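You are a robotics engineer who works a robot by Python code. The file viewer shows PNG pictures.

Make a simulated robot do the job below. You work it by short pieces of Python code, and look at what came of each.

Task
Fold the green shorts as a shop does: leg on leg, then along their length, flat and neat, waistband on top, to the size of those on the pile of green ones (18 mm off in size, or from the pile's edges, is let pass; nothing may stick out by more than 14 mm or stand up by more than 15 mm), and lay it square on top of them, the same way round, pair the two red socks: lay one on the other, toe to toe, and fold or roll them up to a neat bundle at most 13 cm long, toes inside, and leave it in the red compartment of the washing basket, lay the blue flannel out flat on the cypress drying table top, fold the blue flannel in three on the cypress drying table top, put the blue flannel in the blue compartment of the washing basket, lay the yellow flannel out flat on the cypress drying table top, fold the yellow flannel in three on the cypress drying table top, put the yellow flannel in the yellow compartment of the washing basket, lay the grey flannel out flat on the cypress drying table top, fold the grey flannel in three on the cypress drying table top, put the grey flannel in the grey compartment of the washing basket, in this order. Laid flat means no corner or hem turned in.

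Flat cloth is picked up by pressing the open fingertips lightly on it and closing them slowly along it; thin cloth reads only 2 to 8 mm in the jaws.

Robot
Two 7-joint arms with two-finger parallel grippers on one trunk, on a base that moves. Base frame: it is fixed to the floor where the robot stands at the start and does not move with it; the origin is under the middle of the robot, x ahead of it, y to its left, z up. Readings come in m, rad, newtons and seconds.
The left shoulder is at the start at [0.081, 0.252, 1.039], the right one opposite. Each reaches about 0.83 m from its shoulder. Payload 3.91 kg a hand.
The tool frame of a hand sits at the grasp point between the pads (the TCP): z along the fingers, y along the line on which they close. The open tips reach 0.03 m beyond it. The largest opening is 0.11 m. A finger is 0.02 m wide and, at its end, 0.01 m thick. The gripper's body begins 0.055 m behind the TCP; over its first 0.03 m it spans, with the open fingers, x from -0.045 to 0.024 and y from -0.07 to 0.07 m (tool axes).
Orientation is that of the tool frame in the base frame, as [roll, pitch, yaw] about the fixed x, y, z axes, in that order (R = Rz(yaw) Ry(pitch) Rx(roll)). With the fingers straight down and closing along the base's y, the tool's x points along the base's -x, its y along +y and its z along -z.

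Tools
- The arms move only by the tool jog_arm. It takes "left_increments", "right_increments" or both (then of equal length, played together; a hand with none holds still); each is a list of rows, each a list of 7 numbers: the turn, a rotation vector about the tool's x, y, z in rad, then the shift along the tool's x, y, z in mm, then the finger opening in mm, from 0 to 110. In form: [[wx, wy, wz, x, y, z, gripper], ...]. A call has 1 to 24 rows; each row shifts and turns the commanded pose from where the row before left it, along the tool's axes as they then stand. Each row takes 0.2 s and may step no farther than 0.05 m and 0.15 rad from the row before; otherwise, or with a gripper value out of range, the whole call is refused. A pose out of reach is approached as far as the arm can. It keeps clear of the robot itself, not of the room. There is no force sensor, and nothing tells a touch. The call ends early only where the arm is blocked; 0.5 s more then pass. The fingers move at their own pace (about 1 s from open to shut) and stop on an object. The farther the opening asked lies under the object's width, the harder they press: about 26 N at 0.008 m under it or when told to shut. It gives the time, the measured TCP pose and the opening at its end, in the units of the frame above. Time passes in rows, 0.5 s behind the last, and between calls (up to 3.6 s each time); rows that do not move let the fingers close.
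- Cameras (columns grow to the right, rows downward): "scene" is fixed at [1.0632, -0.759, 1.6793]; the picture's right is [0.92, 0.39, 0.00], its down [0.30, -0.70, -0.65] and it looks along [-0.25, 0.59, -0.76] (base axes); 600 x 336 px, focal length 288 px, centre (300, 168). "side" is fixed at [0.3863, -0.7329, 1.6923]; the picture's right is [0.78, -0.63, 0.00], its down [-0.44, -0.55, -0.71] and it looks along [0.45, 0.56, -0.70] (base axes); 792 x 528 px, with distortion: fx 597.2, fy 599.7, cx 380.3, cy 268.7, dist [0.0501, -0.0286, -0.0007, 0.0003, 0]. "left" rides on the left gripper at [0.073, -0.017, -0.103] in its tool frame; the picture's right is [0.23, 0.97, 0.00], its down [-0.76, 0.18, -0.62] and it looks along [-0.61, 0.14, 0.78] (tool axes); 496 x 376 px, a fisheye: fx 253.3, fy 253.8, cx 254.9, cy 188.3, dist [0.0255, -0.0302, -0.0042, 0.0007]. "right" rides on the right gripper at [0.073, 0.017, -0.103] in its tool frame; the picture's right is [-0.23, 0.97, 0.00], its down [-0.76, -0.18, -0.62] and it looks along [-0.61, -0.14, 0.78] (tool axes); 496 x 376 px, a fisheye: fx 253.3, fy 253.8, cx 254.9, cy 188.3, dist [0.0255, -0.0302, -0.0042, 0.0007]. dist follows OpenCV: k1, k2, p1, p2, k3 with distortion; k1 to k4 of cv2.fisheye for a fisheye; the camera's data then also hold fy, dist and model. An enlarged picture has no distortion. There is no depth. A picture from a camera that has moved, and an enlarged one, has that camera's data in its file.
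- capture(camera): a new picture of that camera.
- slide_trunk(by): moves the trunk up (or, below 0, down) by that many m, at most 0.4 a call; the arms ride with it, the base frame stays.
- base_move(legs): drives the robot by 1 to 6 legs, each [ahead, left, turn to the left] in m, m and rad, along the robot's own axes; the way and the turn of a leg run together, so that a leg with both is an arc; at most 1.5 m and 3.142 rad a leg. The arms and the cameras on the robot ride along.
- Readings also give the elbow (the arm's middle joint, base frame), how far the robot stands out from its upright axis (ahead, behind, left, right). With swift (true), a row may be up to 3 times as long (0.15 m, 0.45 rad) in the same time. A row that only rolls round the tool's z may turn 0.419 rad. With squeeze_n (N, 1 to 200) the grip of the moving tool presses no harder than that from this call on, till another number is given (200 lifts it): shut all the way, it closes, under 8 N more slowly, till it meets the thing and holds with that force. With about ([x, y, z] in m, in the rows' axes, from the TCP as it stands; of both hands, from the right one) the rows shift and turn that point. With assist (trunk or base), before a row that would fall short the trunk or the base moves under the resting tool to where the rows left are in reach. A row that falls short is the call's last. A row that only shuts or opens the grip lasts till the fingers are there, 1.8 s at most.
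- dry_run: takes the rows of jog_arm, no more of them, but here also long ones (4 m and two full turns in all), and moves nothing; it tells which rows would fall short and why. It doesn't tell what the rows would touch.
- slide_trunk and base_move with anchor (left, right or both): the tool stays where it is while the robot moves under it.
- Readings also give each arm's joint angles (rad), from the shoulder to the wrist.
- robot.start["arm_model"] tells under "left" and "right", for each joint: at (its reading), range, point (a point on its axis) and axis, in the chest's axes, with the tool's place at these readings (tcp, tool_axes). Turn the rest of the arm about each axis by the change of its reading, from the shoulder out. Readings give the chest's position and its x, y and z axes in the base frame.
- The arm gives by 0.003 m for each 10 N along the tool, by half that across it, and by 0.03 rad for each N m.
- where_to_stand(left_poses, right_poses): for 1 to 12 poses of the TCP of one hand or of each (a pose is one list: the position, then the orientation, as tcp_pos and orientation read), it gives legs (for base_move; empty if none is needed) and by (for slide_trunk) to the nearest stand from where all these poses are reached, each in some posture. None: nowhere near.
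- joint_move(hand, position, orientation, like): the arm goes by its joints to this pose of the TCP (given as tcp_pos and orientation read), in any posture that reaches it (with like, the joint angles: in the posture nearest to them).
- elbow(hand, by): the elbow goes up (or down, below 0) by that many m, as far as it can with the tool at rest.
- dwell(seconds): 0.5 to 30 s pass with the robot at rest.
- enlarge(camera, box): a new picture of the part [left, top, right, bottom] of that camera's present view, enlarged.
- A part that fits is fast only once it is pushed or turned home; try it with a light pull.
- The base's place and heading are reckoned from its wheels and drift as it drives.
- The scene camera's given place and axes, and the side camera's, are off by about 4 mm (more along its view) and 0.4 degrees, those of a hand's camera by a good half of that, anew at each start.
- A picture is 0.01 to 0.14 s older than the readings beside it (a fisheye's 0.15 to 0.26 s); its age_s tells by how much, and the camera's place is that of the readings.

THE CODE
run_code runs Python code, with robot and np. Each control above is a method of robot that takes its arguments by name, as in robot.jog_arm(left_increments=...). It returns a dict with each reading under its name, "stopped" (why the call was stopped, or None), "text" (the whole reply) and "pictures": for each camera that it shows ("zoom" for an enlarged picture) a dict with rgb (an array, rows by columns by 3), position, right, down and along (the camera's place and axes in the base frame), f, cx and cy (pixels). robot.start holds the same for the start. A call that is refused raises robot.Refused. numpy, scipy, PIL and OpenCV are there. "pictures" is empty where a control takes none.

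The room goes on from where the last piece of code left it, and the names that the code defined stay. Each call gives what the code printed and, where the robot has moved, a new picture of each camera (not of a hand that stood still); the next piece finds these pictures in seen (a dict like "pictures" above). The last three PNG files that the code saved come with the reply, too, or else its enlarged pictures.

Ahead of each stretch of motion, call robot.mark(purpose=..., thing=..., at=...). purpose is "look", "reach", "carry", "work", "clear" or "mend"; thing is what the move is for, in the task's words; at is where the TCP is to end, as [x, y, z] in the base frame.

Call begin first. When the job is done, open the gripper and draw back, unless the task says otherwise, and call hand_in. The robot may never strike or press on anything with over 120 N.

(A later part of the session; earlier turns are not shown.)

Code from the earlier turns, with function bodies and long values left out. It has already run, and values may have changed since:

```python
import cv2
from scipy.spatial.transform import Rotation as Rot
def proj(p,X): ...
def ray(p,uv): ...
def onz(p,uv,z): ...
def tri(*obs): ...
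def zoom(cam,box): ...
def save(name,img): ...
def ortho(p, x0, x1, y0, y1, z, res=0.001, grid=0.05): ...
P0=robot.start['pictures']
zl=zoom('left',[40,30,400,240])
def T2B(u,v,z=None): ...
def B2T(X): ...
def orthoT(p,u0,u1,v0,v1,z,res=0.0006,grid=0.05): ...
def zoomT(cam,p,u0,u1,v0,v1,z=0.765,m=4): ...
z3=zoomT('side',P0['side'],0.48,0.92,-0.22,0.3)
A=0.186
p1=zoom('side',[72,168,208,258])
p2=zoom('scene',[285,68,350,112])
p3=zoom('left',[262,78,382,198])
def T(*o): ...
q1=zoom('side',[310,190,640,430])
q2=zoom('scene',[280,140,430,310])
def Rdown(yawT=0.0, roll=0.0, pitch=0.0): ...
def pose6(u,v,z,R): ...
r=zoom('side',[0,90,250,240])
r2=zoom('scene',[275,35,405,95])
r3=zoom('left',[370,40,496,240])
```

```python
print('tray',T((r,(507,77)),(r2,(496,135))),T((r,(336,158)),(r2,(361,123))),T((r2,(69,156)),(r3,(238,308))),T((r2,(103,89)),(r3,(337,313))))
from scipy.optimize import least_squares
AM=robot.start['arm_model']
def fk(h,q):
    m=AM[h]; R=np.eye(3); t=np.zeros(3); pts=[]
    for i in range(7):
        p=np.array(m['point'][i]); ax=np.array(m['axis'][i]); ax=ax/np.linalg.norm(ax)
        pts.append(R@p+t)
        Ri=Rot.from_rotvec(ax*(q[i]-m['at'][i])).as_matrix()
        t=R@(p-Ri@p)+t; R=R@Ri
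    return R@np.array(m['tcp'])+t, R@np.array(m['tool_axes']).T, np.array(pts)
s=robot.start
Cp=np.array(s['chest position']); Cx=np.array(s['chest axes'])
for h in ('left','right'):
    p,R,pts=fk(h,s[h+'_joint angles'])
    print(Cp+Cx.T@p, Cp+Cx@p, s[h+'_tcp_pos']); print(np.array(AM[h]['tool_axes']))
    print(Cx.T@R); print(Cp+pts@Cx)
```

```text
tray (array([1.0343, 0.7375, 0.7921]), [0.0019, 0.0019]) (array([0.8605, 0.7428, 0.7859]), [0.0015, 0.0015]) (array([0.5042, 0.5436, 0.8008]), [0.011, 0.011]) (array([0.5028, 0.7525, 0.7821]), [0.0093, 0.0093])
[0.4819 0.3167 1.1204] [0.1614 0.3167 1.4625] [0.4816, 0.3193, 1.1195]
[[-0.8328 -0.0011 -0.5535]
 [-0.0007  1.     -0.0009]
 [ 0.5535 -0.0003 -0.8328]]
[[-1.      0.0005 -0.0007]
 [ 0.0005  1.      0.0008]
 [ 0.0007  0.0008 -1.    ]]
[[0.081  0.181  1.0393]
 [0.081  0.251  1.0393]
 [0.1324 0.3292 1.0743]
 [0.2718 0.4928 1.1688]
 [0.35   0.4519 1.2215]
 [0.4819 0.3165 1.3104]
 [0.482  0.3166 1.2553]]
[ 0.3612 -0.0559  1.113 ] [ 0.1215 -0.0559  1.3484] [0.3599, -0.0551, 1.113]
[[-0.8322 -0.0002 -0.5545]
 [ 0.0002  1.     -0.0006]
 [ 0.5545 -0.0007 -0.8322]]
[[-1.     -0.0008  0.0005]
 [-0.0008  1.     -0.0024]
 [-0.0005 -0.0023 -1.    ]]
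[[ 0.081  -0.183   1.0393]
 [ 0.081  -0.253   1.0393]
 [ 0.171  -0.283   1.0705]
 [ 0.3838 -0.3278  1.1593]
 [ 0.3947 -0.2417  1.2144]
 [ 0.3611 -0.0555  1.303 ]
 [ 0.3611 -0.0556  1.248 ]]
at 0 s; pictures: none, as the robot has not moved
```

```python
from scipy.spatial.transform import Slerp
ST=dict(robot.start)
def meas(h,st=None):
    st=st or ST
    return np.array(st[h+'_tcp_pos'],float), Rot.from_euler('xyz',st[h+'_orientation']).as_matrix()
def W(u,v,z,R,g=None): return (np.array(T2B(u,v,z),float),R,g)
def rows_from(p0,R0,seq):
    rows=[]
    for p,R,g in seq:
        w=Rot.from_matrix(R0.T@R).as_rotvec(); d=R0.T@(p-p0)*1000
        rows.append([float(x) for x in list(w)+list(d)+[g]]); p0,R0=p,R
    return rows
def base_now(): return np.array(ST['robot x, y, heading'],float)
def as_if(stand,seq):
    # stand: (u,v,heading rel. table) -> the same poses as seen from the present stand
    b=base_now(); sp=T2B(stand[0],stand[1],0.); Rz=Rot.from_euler('z',b[2]-(A+stand[2])).as_matrix()
    return [(Rz@(p-sp)+np.array([b[0],b[1],0]),Rz@R,g) for p,R,g in seq]
def dry(L=None,Rr=None,stand=None):
    kw={}
    for h,s in (('left',L),('right',Rr)):
        if s is not None:
            if stand is not None: s=as_if(stand,s)
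            kw[h+'_increments']=rows_from(*meas(h),[(p,R,40 if g is None else g) for p,R,g in s])
    return robot.dry_run(**kw)
ZT=0.757; VC=0.022
def fold1(yawL=0,yawR=0,n=6):
    L=[];R_=[]
    L.append(W(0.825,0.15,0.9,Rdown(yawL)));R_.append(W(0.54,0.23,0.9,Rdown(yawR)))
    for th in np.linspace(0,np.pi,n+1):
        f=th/np.pi
        for lst,u,r,yw,ro,pi_ in ((L,0.825,0.13,yawL,0.55,0.3),(R_,0.54,0.21,yawR,0.7,0)):
            R=Rdown(yw,ro*f,pi_*f); tip=T2B(u,VC+r*np.cos(th),ZT+0.003+r*np.sin(th))
            lst.append((tip-0.03*R[:,2],R,None))
    return L,R_
L,R_=fold1()
o=dry(L,R_,(0.22,0.05,-0.3)); print(o.keys()); print(o['text'])
```

```text
dict_keys(['stopped', 'text', 'left hand would fall short', 'right hand would fall short', 'pictures'])
left hand would fall short: row 8 (row 8: the arm would meet the robot's body; short by 0.023 m and 0.035 rad; the last pose is in reach with the trunk moved by -0.05 m; with assist the robot looks for a place from which the rows are in reach)
right hand would fall short: row 1, 2, 3, 4, 5 (row 1: the arm would meet the robot's body; short by 0.204 m and 0.157 rad; another posture of the arm reaches the last pose; with assist the robot looks for a place from which the rows are in reach)
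at 0 s; pictures: scene, side
```

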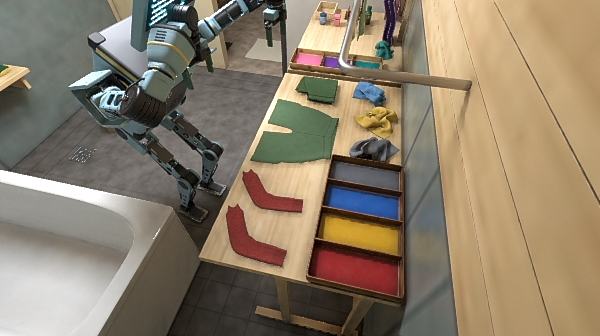

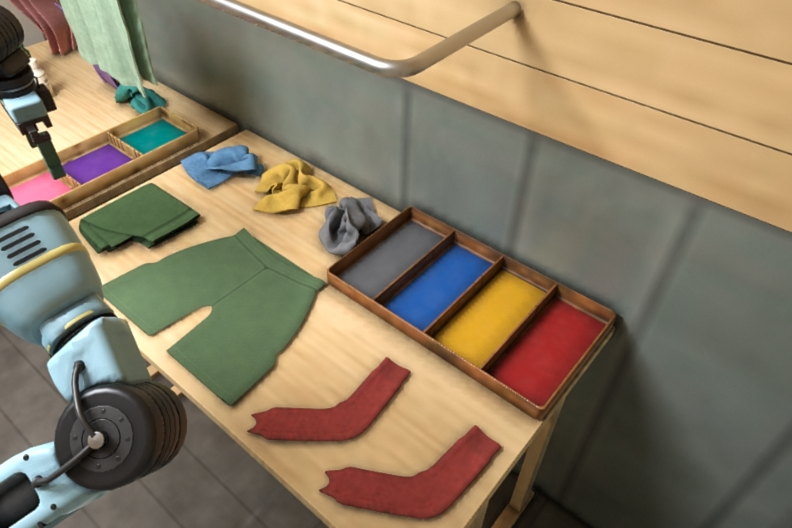

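```python
import time
t=time.time()
def short(o):
    return {k[:5]:(v[:75] if isinstance(v,str) else v) for k,v in o.items() if 'fall short' in k}
for st in [(0.15,0.2,-0.3),(0.15,0.3,-0.4),(0.2,0.2,0.0),(0.2,0.3,-0.2),(0.15,0.1,-0.3),(0.2,0.15,-0.2),(0.25,0.25,0),(0.1,0.2,-0.6)]:
    print(st,short(dry(L,R_,st)))
print(time.time()-t)
```

```text
(0.15, 0.2, -0.3) {'left ': 'row 5, 6, 7, 8 (row 5: the arm is stretched; short by 0.047 m and 0.07 rad;'}
(0.15, 0.3, -0.4) {'left ': 'row 4, 5, 6, 7, 8 (row 4: the arm is stretched; short by 0.035 m and 0.052 ', 'right': 'row 8 (row 8: joint 6, 7 at its end (1 is at the shoulder); short by 0.064 '}
(0.2, 0.2, 0.0) {'left ': "row 3, 4, 5, 6, 7, 8 (row 3: the arm would meet the robot's body; short by "}
(0.2, 0.3, -0.2) {'left ': "row 3, 4, 5, 6, 7, 8 (row 3: the arm would meet the robot's body; short by ", 'right': 'row 8 (row 8: joint 6, 7 at its end (1 is at the shoulder); short by 0.026 '}
(0.15, 0.1, -0.3) {'left ': "row 6, 7, 8 (row 6: the arm would meet the robot's body; short by 0.02 m an", 'right': "row 1, 2, 3, 4 (row 1: the arm would meet the robot's body; short by 0.133 "}
(0.2, 0.15, -0.2) {'left ': "row 5, 6, 7, 8 (row 5: the arm would meet the robot's body; short by 0.007 "}
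(0.25, 0.25, 0) {'left ': "row 1, 3, 4, 5, 6, 7, 8 (row 1: the arm would meet the robot's body; short ", 'right': "row 1, 2, 3, 4, 5, 6, 7, 8 (row 1: the arm would meet the robot's body; sho"}
(0.1, 0.2, -0.6) {'left ': 'row 6, 7, 8 (row 6: the arm is stretched; short by 0.048 m and 0.07 rad; no', 'right': "row 1, 2, 3, 4, 8 (row 1: the arm would meet the robot's body; short by 0.1"}
10.552106618881226
at 0 s; pictures: scene, side
```

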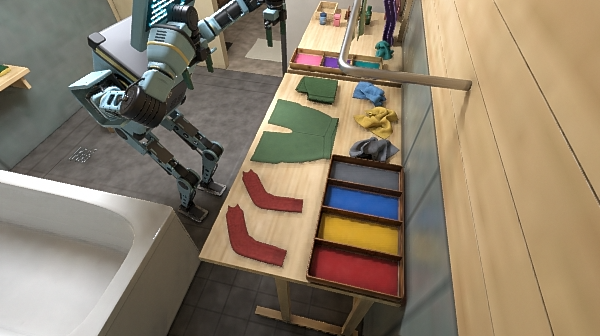

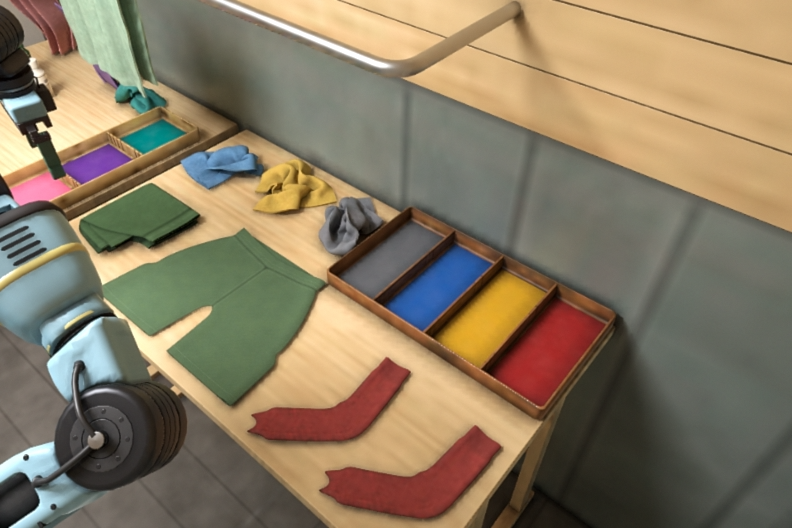

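```python
def fold1(rollL=0.5,p0=0.0,p1=0.5,rollR=0.7,n=6,yawL=0,yawR=0):
    L=[];R_=[]
    L.append(W(0.825-0.08*np.sin(p0),0.15,0.87,Rdown(yawL,0,p0)));R_.append(W(0.54,0.23,0.87,Rdown(yawR)))
    for th in np.linspace(0,np.pi,n+1):
        f=th/np.pi
        for lst,u,r,yw,ro,pi_ in ((L,0.825,0.13,yawL,rollL,p0+(p1-p0)*min(1,1.5*f)),(R_,0.54,0.21,yawR,rollR,0)):
            R=Rdown(yw,ro*f,pi_); tip=T2B(u,VC+r*np.cos(th),ZT+0.003+r*np.sin(th))
            lst.append((tip-0.03*R[:,2],R,None))
    return L,R_
L,R_=fold1()
for st in [(0.15,0.15,-0.3),(0.18,0.15,-0.3),(0.18,0.18,-0.4),(0.15,0.12,-0.2),(0.18,0.12,-0.15),(0.15,0.05,0),(0.18,0.2,-0.5),(0.12,0.1,-0.3),(0.21,0.22,-0.5),(0.12,0.05,-0.15)]:
    print(st,short(dry(L,R_,st)))
```

```text
(0.15, 0.15, -0.3) {'left ': "row 6, 7, 8 (row 6: the arm would meet the robot's body; short by 0.016 m a", 'right': "row 1, 2, 3 (row 1: the arm would meet the robot's body; short by 0.062 m a"}
(0.18, 0.15, -0.3) {'left ': "row 6, 7, 8 (row 6: the arm would meet the robot's body; short by 0.004 m a", 'right': "row 1, 2 (row 1: the arm would meet the robot's body; short by 0.06 m and 0"}
(0.18, 0.18, -0.4) {'left ': "row 7, 8 (row 7: the arm would meet the robot's body; short by 0.055 m and ", 'right': "row 1, 2, 3 (row 1: the arm would meet the robot's body; short by 0.062 m a"}
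(0.15, 0.12, -0.2) {'left ': "row 6, 7, 8 (row 6: the arm would meet the robot's body; short by 0.035 m a", 'right': "row 1, 2 (row 1: the arm would meet the robot's body; short by 0.047 m and "}
(0.18, 0.12, -0.15) {'left ': "row 6, 7, 8 (row 6: the arm would meet the robot's body; short by 0.047 m a", 'right': "row 1 (row 1: the arm would meet the robot's body; short by 0.012 m and 0.0"}
(0.15, 0.05, 0) {'left ': 'row 2, 6, 7, 8 (row 2: the arm would meet the other arm; short by 0.005 m a', 'right': "row 1, 2 (row 1: the arm would meet the robot's body; short by 0.031 m and "}
(0.18, 0.2, -0.5) {'left ': "row 7, 8 (row 7: the arm would meet the robot's body; short by 0.028 m and ", 'right': "row 1, 2, 3 (row 1: the arm would meet the robot's body; short by 0.166 m a"}
(0.12, 0.1, -0.3) {'left ': "row 7, 8 (row 7: the arm would meet the robot's body; short by 0.045 m and ", 'right': "row 1, 2, 3, 4 (row 1: the arm would meet the robot's body; short by 0.134 "}
(0.21, 0.22, -0.5) {'left ': "row 7, 8 (row 7: the arm would meet the robot's body; short by 0.043 m and ", 'right': "row 1, 2, 3, 4 (row 1: the arm would meet the robot's body; short by 0.168 "}
(0.12, 0.05, -0.15) {'left ': "row 7, 8 (row 7: the arm would meet the robot's body; short by 0.07 m and 0", 'right': "row 1, 2, 3 (row 1: the arm would meet the robot's body; short by 0.133 m a"}
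at 0 s; pictures: scene, side
```

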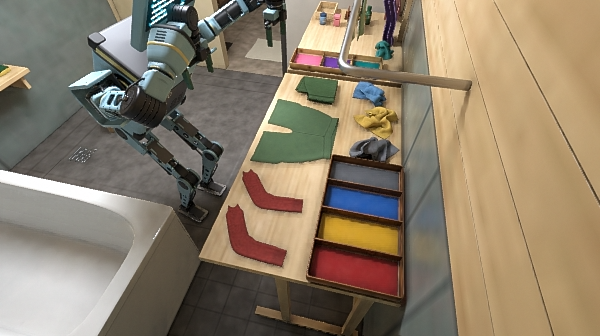

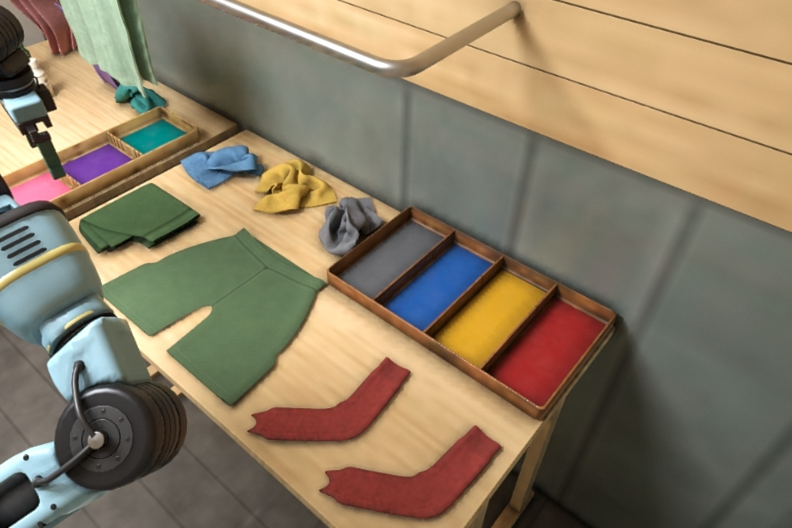

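```python
L,R_=fold1(rollL=0.55,p0=0,p1=0.25)
for st in [(0.17,0.2,-0.3),(0.18,0.2,-0.25),(0.2,0.2,-0.25),(0.2,0.18,-0.2),(0.18,0.16,-0.2)]:
    print('pick',st,short(dry(L[:5],R_[:5],st)))
for st in [(0.2,0.0,-0.25),(0.2,-0.05,-0.25),(0.2,-0.05,-0.2),(0.22,-0.05,-0.1),(0.22,-0.1,0),(0.2,0.02,-0.3)]:
    print('place',st,short(dry(L[4:],R_[4:],st)))
```

```text
pick (0.17, 0.2, -0.3) {'left ': "row 5 (row 5: the arm would meet the robot's body; short by 0.024 m and 0.0"}
pick (0.18, 0.2, -0.25) {'left ': "row 5 (row 5: the arm would meet the robot's body; short by 0.038 m and 0.0"}
pick (0.2, 0.2, -0.25) {'left ': "row 5 (row 5: the arm would meet the robot's body; short by 0.025 m and 0.0"}
pick (0.2, 0.18, -0.2) {'left ': "row 5 (row 5: the arm would meet the robot's body; short by 0.03 m and 0.05"}
pick (0.18, 0.16, -0.2) {'left ': "row 5 (row 5: the arm would meet the robot's body; short by 0.022 m and 0.0"}
place (0.2, 0.0, -0.25) {}
place (0.2, -0.05, -0.25) {}
place (0.2, -0.05, -0.2) {}
place (0.22, -0.05, -0.1) {'left ': 'row 4 (row 4: the arm would meet the other arm; short by 0.055 m and 0.087 ', 'right': "row 1, 2, 3, 4 (row 1: the arm would meet the robot's body; short by 0.004 "}
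place (0.22, -0.1, 0) {'left ': 'row 4 (row 4: the arm would meet the other arm; short by 0.065 m and 0.087 ', 'right': "row 2, 3, 4 (row 2: the arm would meet the robot's body; short by 0.096 m a"}
place (0.2, 0.02, -0.3) {}
at 0 s; pictures: scene, side
```

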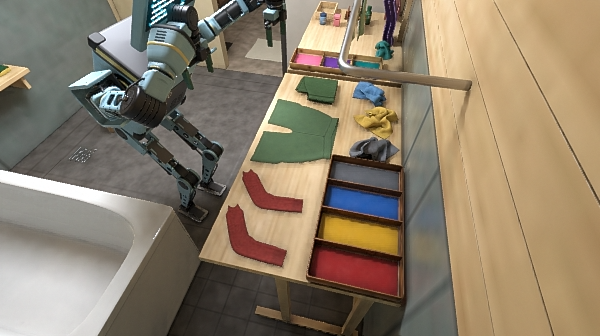

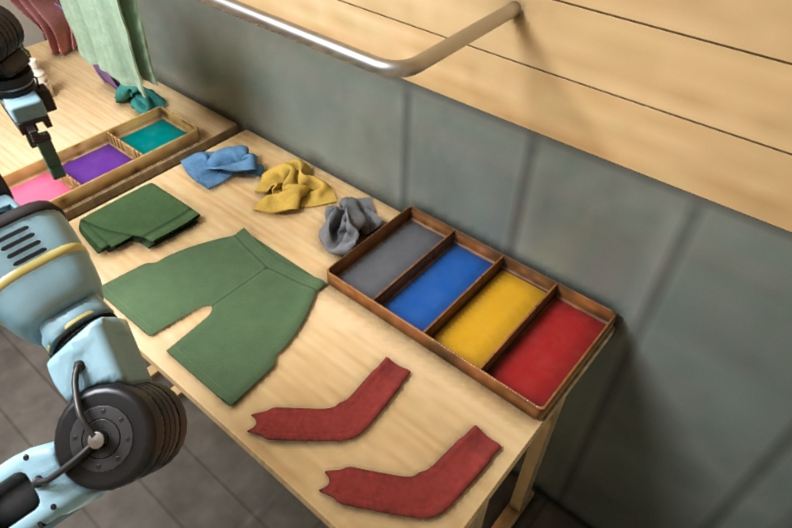

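```python
ODO=np.zeros(3)   # world = Rz(ODO[2]) * reckoned + ODO[:2]
def o2w(p,R=None):
    Rz=Rot.from_euler('z',ODO[2]).as_matrix(); q=Rz@np.asarray(p,float)+np.array([ODO[0],ODO[1],0])
    return q if R is None else (q,Rz@R)
def w2o(p,R=None):
    Rz=Rot.from_euler('z',-ODO[2]).as_matrix(); q=Rz@(np.asarray(p,float)-np.array([ODO[0],ODO[1],0]))
    return q if R is None else (q,Rz@R)
CMD={h:meas(h) for h in ('left','right')}; GR={'left':110.,'right':110.}
def upd(o,sync=()):
    for k,v in o.items():
        if k not in('pictures','text'): ST[k]=v
    for h in sync: CMD[h]=meas(h)
    return o
def tipT(h,cmd=False):
    p,R=o2w(*(CMD[h] if cmd else meas(h))); return B2T(p+0.03*R[:,2])
def rep(hs=('left','right')):
    for h in hs:
        p,R=meas(h); e=(p-CMD[h][0])*1000; a=Rot.from_matrix(R@CMD[h][1].T).as_rotvec()
        print(h,'tip',tipT(h),'err mm',np.round(e,1),'rot',np.round(a,3),'grip',ST[h+'_grip_width'],'q',ST[h+'_joint angles'])
    print('t',ST['time_s'],'base',standT(),'chest',ST['chest position'],ST.get('stopped'))
def standT():
    b=base_now(); p=B2T(o2w([b[0],b[1],0])); return np.array([p[0],p[1],b[2]+ODO[2]-A])
def P(u,v,z,R,g):
    # pose by fingertip point in table axes
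    return (T2B(u,v,z)-0.03*R[:,2],R,float(g))
def cur(h):
    p,R=o2w(*CMD[h]); return (p,R,GR[h])
def go(L=None,Rr=None,check=True,**kw):
    n=max(len(s) for s in (L,Rr) if s is not None)
    S={h:[w2o(p,R)+(g,) for p,R,g in list(s)+[s[-1]]*(n-len(s))] for h,s in (('left',L),('right',Rr)) if s is not None}
    for i in range(0,n,24):
        a={h+'_increments':rows_from(*CMD[h],s[i:i+24]) for h,s in S.items()}
        if check:
            d=robot.dry_run(**a); bad={k:v for k,v in d.items() if 'fall short' in k and v}
            if bad: raise RuntimeError('dry run: %s'%bad)
        o=upd(robot.jog_arm(**a,**kw))
        for h,s in S.items():
            e=s[i:i+24][-1]; CMD[h]=(e[0],e[1]); GR[h]=e[2]
        if o['stopped']:
            print('STOPPED',o['text'])
            for h in S: CMD[h]=meas(h)
            raise RuntimeError(o['stopped'])
    return o
from scipy.interpolate import PchipInterpolator
def path(wps,n=None,step=0.04,rstep=0.12,ease=0.6,nmin=2):
    # smooth path through poses (first = start), eased at both ends
    ps=np.array([w[0] for w in wps]); Rs=Rot.from_matrix(np.array([w[1] for w in wps])); gs=np.array([w[2] for w in wps],float)
    d=np.maximum(np.linalg.norm(np.diff(ps,axis=0),axis=1)/step,(Rs[:-1].inv()*Rs[1:]).magnitude()/rstep); d=np.maximum(d,0.05)
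    s=np.r_[0,np.cumsum(d)]; f=PchipInterpolator(s,ps); sl=Slerp(s,Rs)
    k=n or max(nmin,int(np.ceil(s[-1]*(1+0.3*ease))))
    while True:
        t=np.arange(1,k+1)/k; t=(1-ease)*t+ease*(3*t**2-2*t**3); x=np.clip(t*s[-1],0,s[-1])
        out=[(f(a),sl(a).as_matrix(),float(np.interp(a,s,gs))) for a in x]
        rr=np.array(rows_from(wps[0][0],wps[0][1],out))
        if n or (np.linalg.norm(rr[:,3:6],axis=1).max()<49 and np.linalg.norm(rr[:,:3],axis=1).max()<0.147): return out
        k+=1
def paths(Lw=None,Rw=None,n=None,**kw):
    ws={h:[cur(h)]+list(w) for h,w in (('left',Lw),('right',Rw)) if w is not None}
    k=max([len(path(w,**kw)) for w in ws.values()]+[n or 0])
    o={h:path(w,n=k,**kw) for h,w in ws.items()}
    return o.get('left'),o.get('right')
def move(Lw=None,Rw=None,n=None,check=True,**kw):
    L,R_=paths(Lw,Rw,n,**kw); return go(L,R_,check=check)
def drive(u,v,hd=None,anchor=None):
    b=base_now(); t=w2o(T2B(u,v,0.)); dth=0 if hd is None else (hd+A-ODO[2])-b[2]
    d=Rot.from_euler('z',-b[2]).apply(t-np.array([b[0],b[1],0]))[:2]
    if abs(dth)>1e-3:
        V=np.array([[np.sin(dth),-(1-np.cos(dth))],[1-np.cos(dth),np.sin(dth)]])/dth; d=np.linalg.solve(V,d)
    kw={'anchor':anchor} if anchor else {}
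    o=upd(robot.base_move(legs=[[float(d[0]),float(d[1]),float(dth)]],**kw),sync=('left','right'))
    if o['stopped']: print('STOPPED',o['text'])
    return o
def mark(purpose,thing,u,v,z): robot.mark(purpose=purpose,thing=thing,at=[float(x) for x in w2o(T2B(u,v,z))])
def as_if(stand,seq):
    b=base_now(); sp=T2B(stand[0],stand[1],0.); Rz=Rot.from_euler('z',b[2]-(A+stand[2])).as_matrix()
    return [(Rz@(p-sp)+np.array([b[0],b[1],0]),Rz@R,g) for p,R,g in seq]
def dry(L=None,Rr=None,stand=None):
    kw={}
    for h,s in (('left',L),('right',Rr)):
        if s is not None:
            s=as_if(stand,s) if stand is not None else [w2o(p,R)+(g,) for p,R,g in s]
            kw[h+'_increments']=rows_from(*CMD[h],[(p,R,40 if g is None else g) for p,R,g in s])
    return robot.dry_run(**kw)
def wpic(p):
    q=dict(p); Rz=Rot.from_euler('z',ODO[2]).as_matrix()
    q['position']=o2w(p['position'])
    for k in('right','down','along'): q[k]=Rz@p[k]
    return q
Lp=[P(0.83,0.14,0.90,Rdown(),40),P(0.83,0.14,0.757,Rdown(),40),P(0.83,0.085,0.86,Rdown(),0),P(0.83,0.05,0.875,Rdown(),0)]
Rp=[P(0.54,0.225,0.90,Rdown(),40),P(0.54,0.225,0.757,Rdown(),40),P(0.54,0.125,0.93,Rdown(0,0.1),0),P(0.54,0.07,0.955,Rdown(0,0.2),0)]
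for st in [(0.18,0.16,-0.182),(0.18,0.18,-0.182),(0.17,0.17,-0.182)]: print(st,short(dry(Lp,Rp,st)))
for st in [(0.2,0.0,-0.25),(0.2,0.02,-0.3),(0.19,0.02,-0.25)]: print(st,short(dry(Lp[:1:-1],Rp[:1:-1],st)))
```

```text
(0.18, 0.16, -0.182) {}
(0.18, 0.18, -0.182) {'left ': "row 4 (row 4: the arm would meet the robot's body; short by 0.004 m and 0.0"}
(0.17, 0.17, -0.182) {'left ': "row 4 (row 4: the arm would meet the robot's body; short by 0.005 m and 0.0"}
(0.2, 0.0, -0.25) {'right': "row 1, 2 (row 1: the arm would meet the robot's body; short by 0.014 m and "}
(0.2, 0.02, -0.3) {'right': "row 1, 2 (row 1: the arm would meet the robot's body; short by 0.014 m and "}
(0.19, 0.02, -0.25) {'right': "row 2 (row 2: the arm would meet the robot's body; short by 0.029 m and 0.0"}
at 0 s; pictures: scene, side
```

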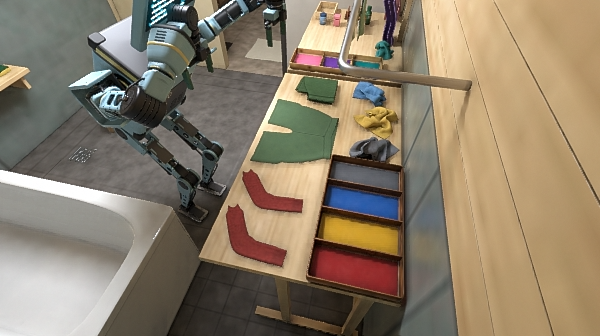

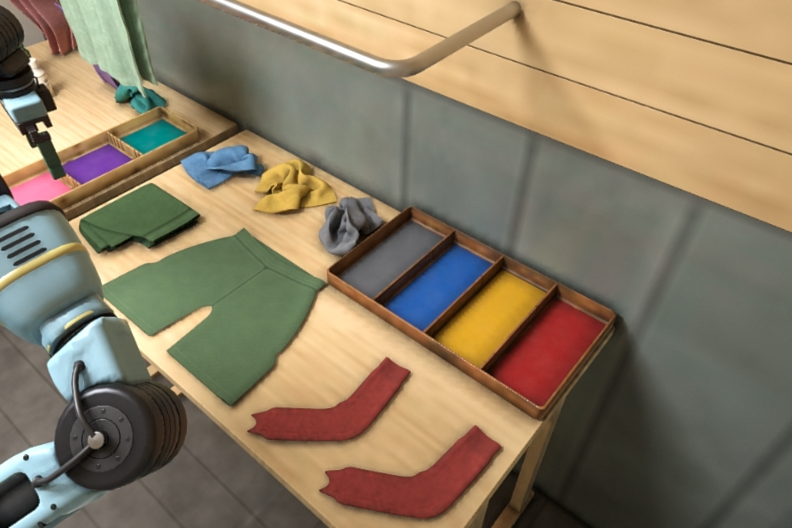

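```python
Lp=[P(0.83,0.14,0.90,Rdown(),40),P(0.83,0.14,0.757,Rdown(),40),P(0.83,0.085,0.86,Rdown(),0),P(0.83,0.04,0.875,Rdown(0,0,0.0),0)]
Rp=[P(0.54,0.225,0.90,Rdown(),40),P(0.54,0.225,0.757,Rdown(),40),P(0.54,0.125,0.93,Rdown(0,0.2),0),P(0.54,0.022,0.958,Rdown(0,0.4),0)]
for st in [(0.18,0.15,-0.182),(0.18,0.16,-0.182)]: print(st,short(dry(Lp,Rp,st)))
L,R_=fold1(rollL=0.55,p0=0,p1=0.25)
for st in [(0.185,0.08,-0.22),(0.19,0.0,-0.25),(0.18,-0.02,-0.25),(0.18,-0.04,-0.182),(0.18,-0.02,-0.22)]: print(st,short(dry(Lp[-1:]+L[5:],Rp[-1:]+R_[5:],st)))
```

```text
(0.18, 0.15, -0.182) {}
(0.18, 0.16, -0.182) {}
(0.185, 0.08, -0.22) {'left ': "row 2, 3, 4 (row 2: the arm would meet the robot's body; short by 0.004 m a"}
(0.19, 0.0, -0.25) {}
(0.18, -0.02, -0.25) {}
(0.18, -0.04, -0.182) {}
(0.18, -0.02, -0.22) {}
at 0 s; pictures: scene, side
```

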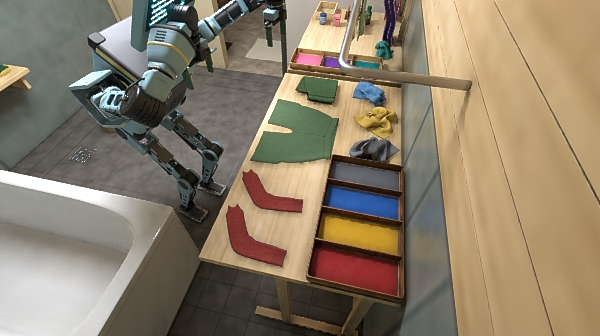

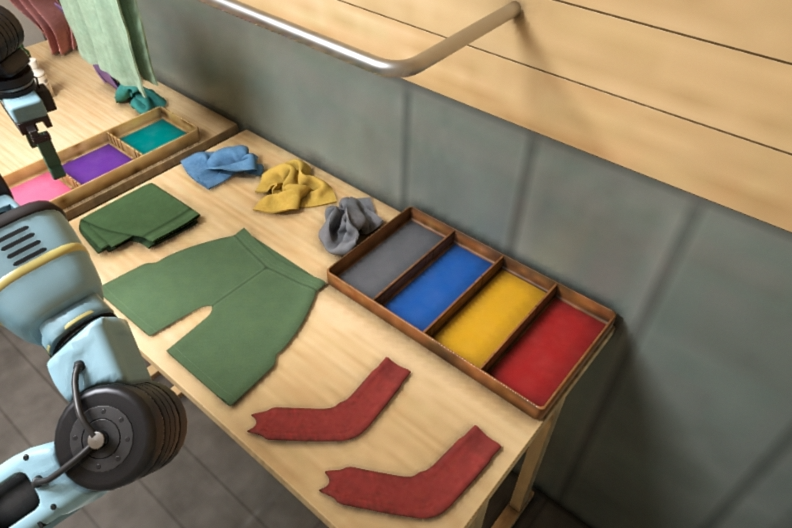

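```python
mark('reach','green shorts',0.83,0.14,0.84)
o=drive(0.18,0.155); rep()
o=move([P(0.83,0.14,0.81,Rdown(),36)],[P(0.54,0.225,0.81,Rdown(),36)]); rep()
```

```text
left tip [0.7111 0.3823 1.0883] err mm [0. 0. 0.] rot [0. 0. 0.] grip 0.1099 q [2.754, 0.899, -1.574, 1.604, -1.157, 2.011, -2.344]
right tip [0.5244 0.0373 1.0834] err mm [0. 0. 0.] rot [0. 0. 0.] grip 0.11 q [2.491, 0.305, -1.079, 1.855, -1.052, 2.011, -1.393]
t 2.6 base [ 0.1775  0.1556 -0.181 ] chest [0.2117, 0.1882, 1.0491] None
left tip [0.8295 0.1403 0.8106] err mm [-0.5  0.2  0.6] rot [-0.001  0.003 -0.001] grip 0.036 q [2.231, 0.239, -1.747, 1.059, -1.428, 1.47, -2.154]
right tip [0.5391 0.2248 0.8094] err mm [-0.7 -0.2 -0.6] rot [-0.005  0.005 -0.   ] grip 0.0361 q [2.246, -0.166, -1.665, 1.709, -1.492, 1.456, -1.457]
t 5.5 base [ 0.1777  0.1557 -0.181 ] chest [0.2115, 0.1882, 1.0496] None
at 5 s; pictures: scene, right, left, side
```

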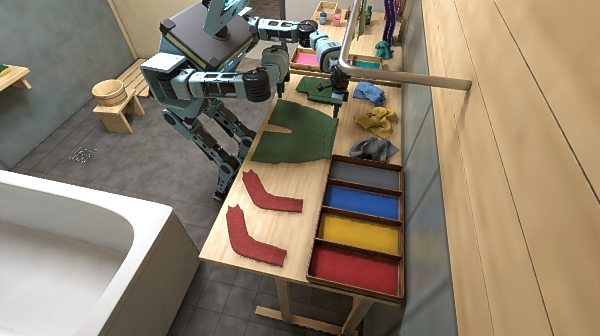

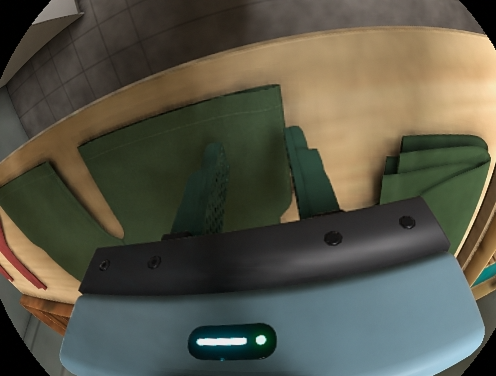

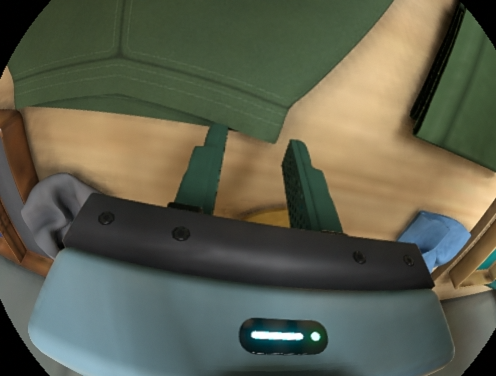

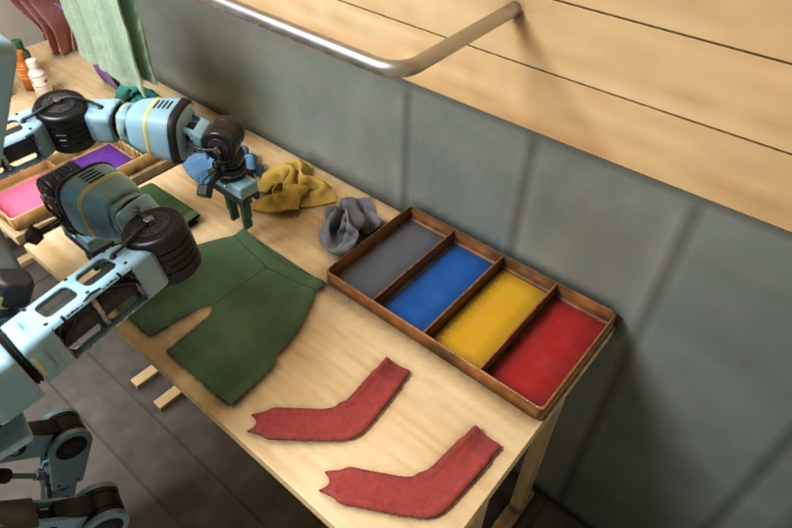

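```python
def tipcorners(h,g=None):
    p,R=o2w(*meas(h)); g=ST[h+'_grip_width'] if g is None else g
    return np.array([p+R@np.array([sx*0.01,sy*(g/2+t),0.03]) for sy in(-1,1) for sx,t in((1,0),(1,0.01),(-1,0.01),(-1,0))])
def drawpts(p,X,col=(255,0,0)):
    im=np.ascontiguousarray(p['rgb']).copy()
    for u,v in proj(p,X): cv2.circle(im,(int(round(u)),int(round(v))),2,col,-1)
    return im
S1={k:(wpic(v) if k in('left','right') else v) for k,v in seen.items()}
zl1=wpic(zoom('left',[180,90,340,250])); zr1=wpic(zoom('right',[180,70,340,230]))
save('a.png',np.hstack([drawpts(zl1,tipcorners('left')),drawpts(zr1,tipcorners('right'))]))
save('b.png',np.hstack([orthoT(S1['left'],0.65,0.95,-0.05,0.3,0.762),orthoT(S1['right'],0.45,0.75,-0.0,0.35,0.762)]))
zs1=zoom('side',[190,170,290,270]); save('c.png',drawpts(zs1,tipcorners('left')))
```

```text
at 5 s; pictures: a.png, b.png, c.png
```

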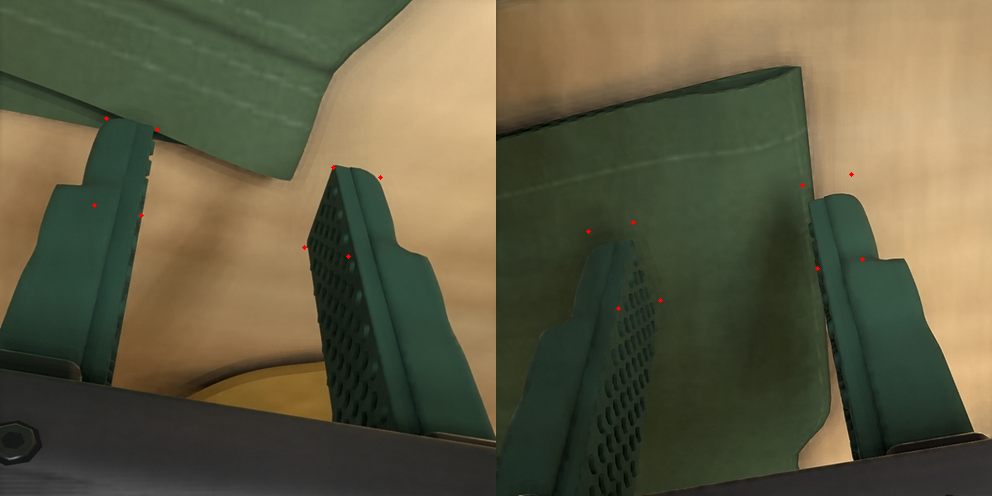

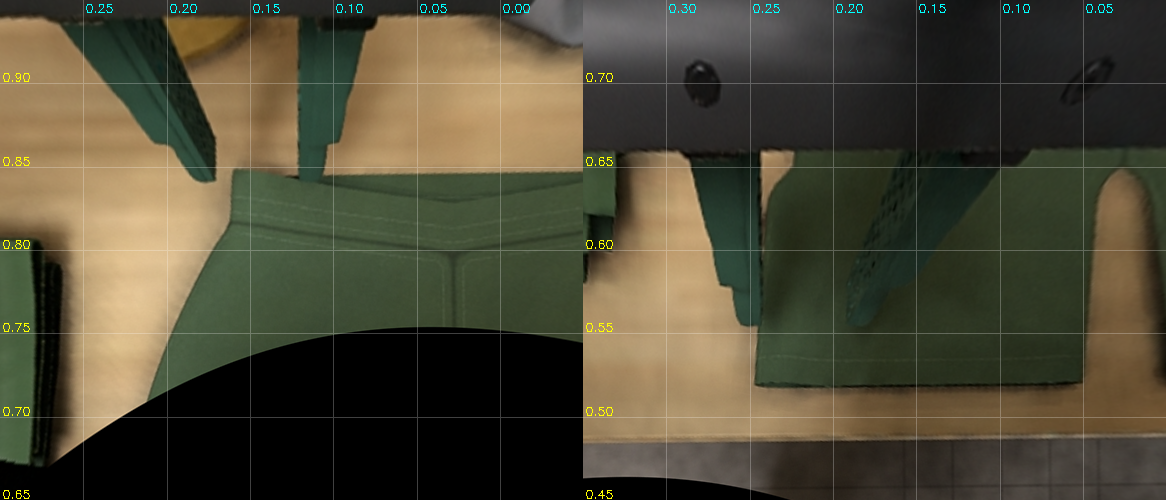

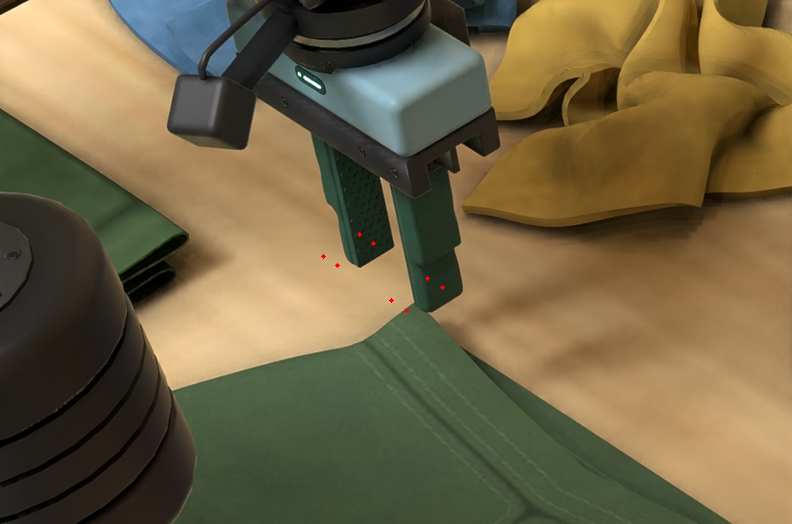

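```python
CAMOFF={'left':np.zeros(2),'right':np.array([-0.001,-0.003])}
def wpic(p,h=None):
    q=dict(p); Rz=Rot.from_euler('z',ODO[2]).as_matrix()
    pos=p['position']
    if h: pos=pos+CAMOFF[h][0]*p['right']+CAMOFF[h][1]*p['down']
    q['position']=o2w(pos)
    for k in('right','down','along'): q[k]=Rz@p[k]
    return q
o=move([P(0.832,0.139,0.757,Rdown(),36)],[P(0.534,0.2245,0.757,Rdown(),36)],n=6,ease=1.0); rep()
```

```text
left tip [0.8307 0.139  0.7623] err mm [-1.2 -0.3  5.3] rot [-0.001  0.001 -0.001] grip 0.036 q [2.154, 0.223, -1.768, 1.031, -1.471, 1.4, -2.162]
right tip [0.5343 0.2252 0.7628] err mm [0.1 0.9 5.8] rot [-0.005 -0.002 -0.   ] grip 0.0361 q [2.185, -0.185, -1.763, 1.705, -1.569, 1.379, -1.435]
t 7.0 base [ 0.1777  0.1557 -0.181 ] chest [0.2092, 0.1882, 1.0504] None
at 7 s; pictures: scene, right, left, side
```

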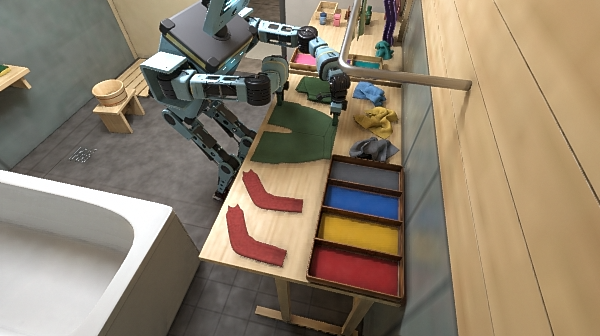

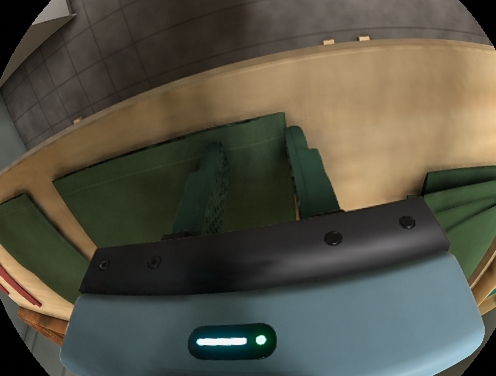

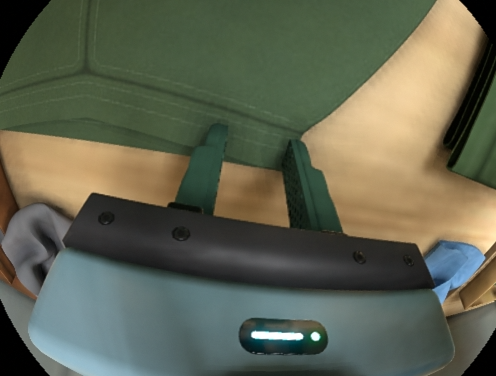

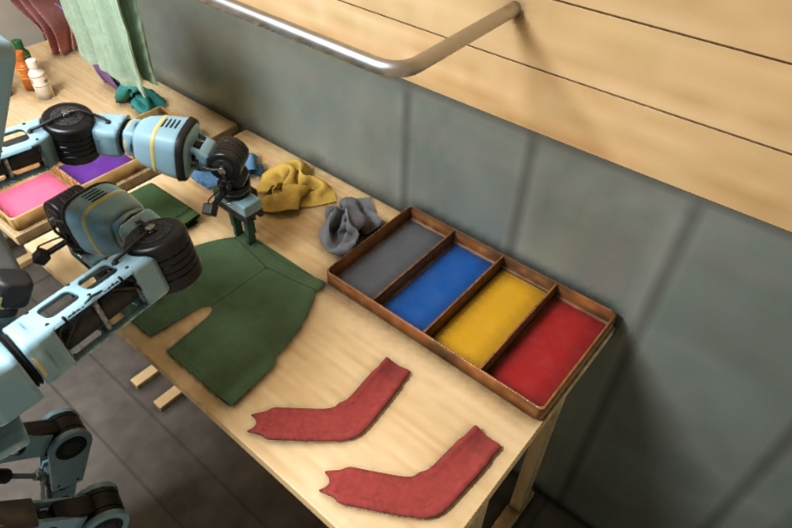

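```python
ZT=0.761
def hz(h,box=None):
    return wpic(zoom(h,box or [170,70,350,250]),h)
a0=np.hstack([hz('left')['rgb'],hz('right')['rgb']])
def closing(u,v,z,R,g0,keep=0.0,dg=5.0):
    # keep: +1 holds the finger on the tool's +y side still, -1 the other, 0 closes evenly
    gs=list(np.linspace(g0,0,int(np.ceil(g0/dg))+1)[1:])+[0,0]
    out=[]
    for g in gs:
        p,R_,g_=P(u,v,z,R,g); out.append((p+keep*R[:,1]*(g0-max(g,4))/2000,R_,g_))
    return out
o=go(closing(0.832,0.139,0.7595,Rdown(),36,keep=-1),closing(0.534,0.2245,0.760,Rdown(),36,keep=-1)); rep()
save('a.png',np.vstack([a0,np.hstack([hz('left')['rgb'],hz('right')['rgb']])]))
save('b.png',zoom('side',[190,190,290,270])['rgb'])
```

```text
left tip [0.8309 0.1247 0.7626] err mm [-1.5  1.5  3.1] rot [-0.    -0.002 -0.005] grip 0.006 q [2.15, 0.18, -1.765, 0.988, -1.47, 1.403, -2.166]
right tip [0.5309 0.2104 0.7624] err mm [-3.5  1.1  2.4] rot [ 0.004 -0.005  0.002] grip 0.0064 q [2.19, -0.131, -1.765, 1.77, -1.585, 1.367, -1.428]
t 14.2 base [ 0.1777  0.1557 -0.181 ] chest [0.2093, 0.1884, 1.0502] None
at 14 s; pictures: scene, right, left, side, a.png, b.png
```

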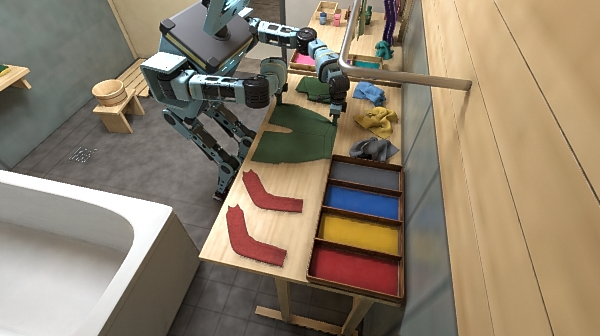

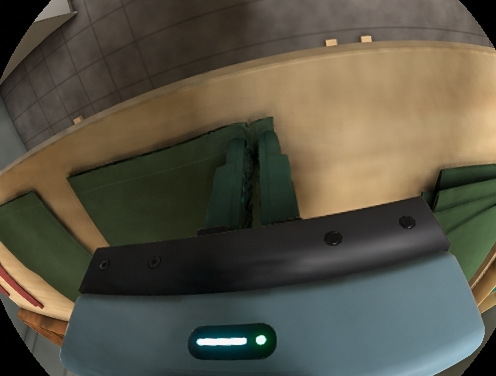

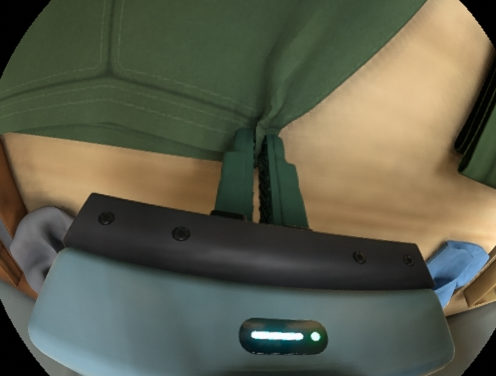

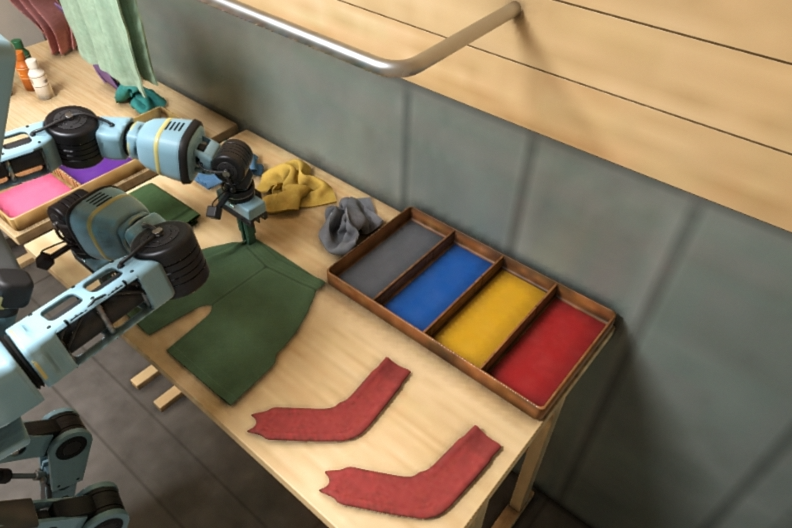

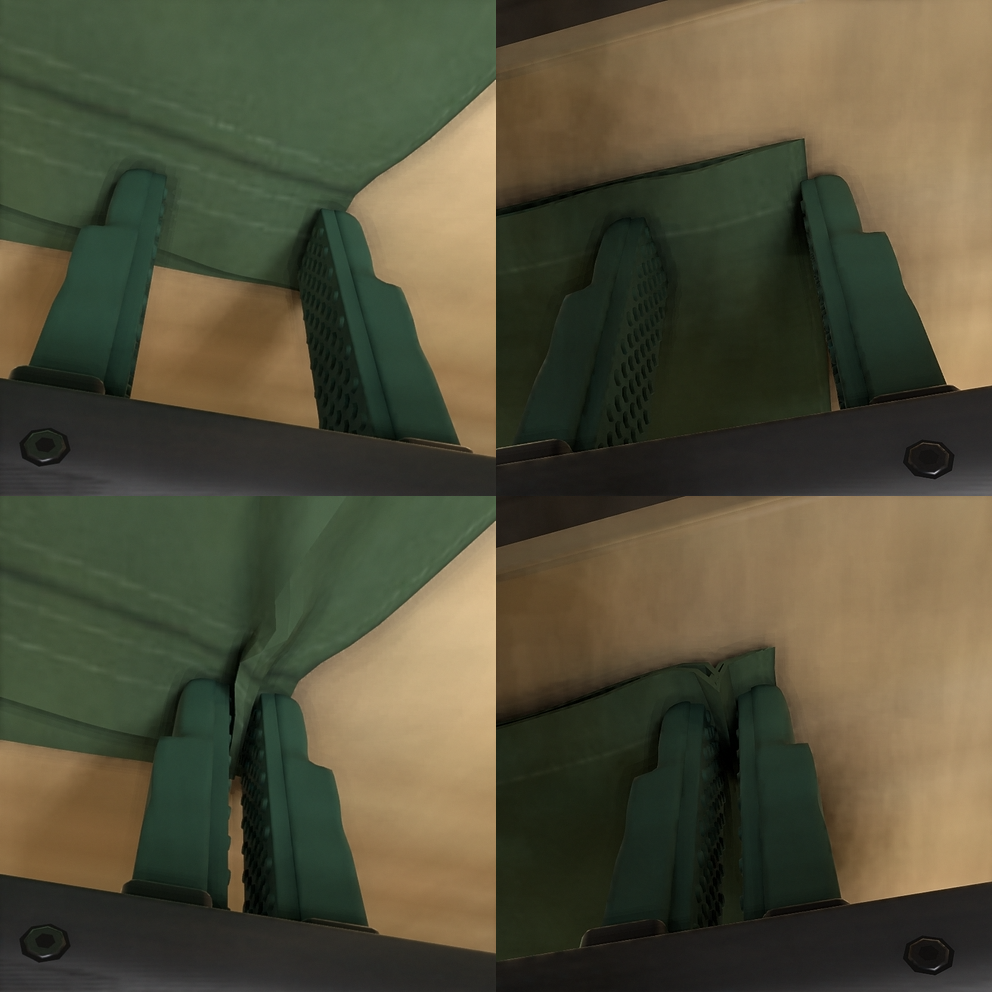

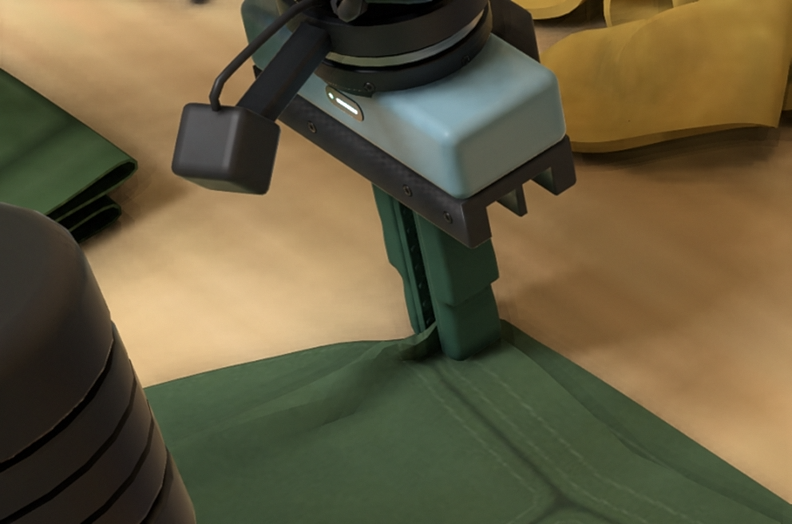

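```python
mark('work','green shorts',0.832,-0.075,0.80)
def arc(u,r,th0,th1,k,roll0,roll1,p0=0,p1=0,g=0,z0=0.763):
    out=[]
    for f in np.linspace(0,1,k+1)[1:]:
        th=th0+(th1-th0)*f
        out.append(P(u,VC+r*np.cos(th),z0+r*np.sin(th),Rdown(0,roll0+(roll1-roll0)*f,p0+(p1-p0)*f),g))
    return out
o=move(arc(0.832,0.098,0,np.radians(80),6,0,0),arc(0.533,0.182,0,np.radians(90),6,0,0.35),n=12); rep()
save('a.png',np.hstack([hz('left')['rgb'],hz('right')['rgb']]))
save('b.png',zoom('scene',[235,65,365,175])['rgb'])
```

```text
left tip [0.8323 0.0396 0.8603] err mm [0.2 0.7 0.8] rot [-0.003 -0.    -0.004] grip 0.0059 q [2.26, -0.155, -1.688, 0.522, -1.405, 1.592, -2.292]
right tip [0.5336 0.0231 0.9434] err mm [ 0.5  1.3 -1.6] rot [-0.004  0.001  0.001] grip 0.0064 q [2.278, 0.684, -1.318, 2.199, -1.229, 1.436, -1.765]
t 17.1 base [ 0.1777  0.1557 -0.181 ] chest [0.2121, 0.1871, 1.0499] None
at 18 s; pictures: scene, right, left, side, a.png, b.png
```

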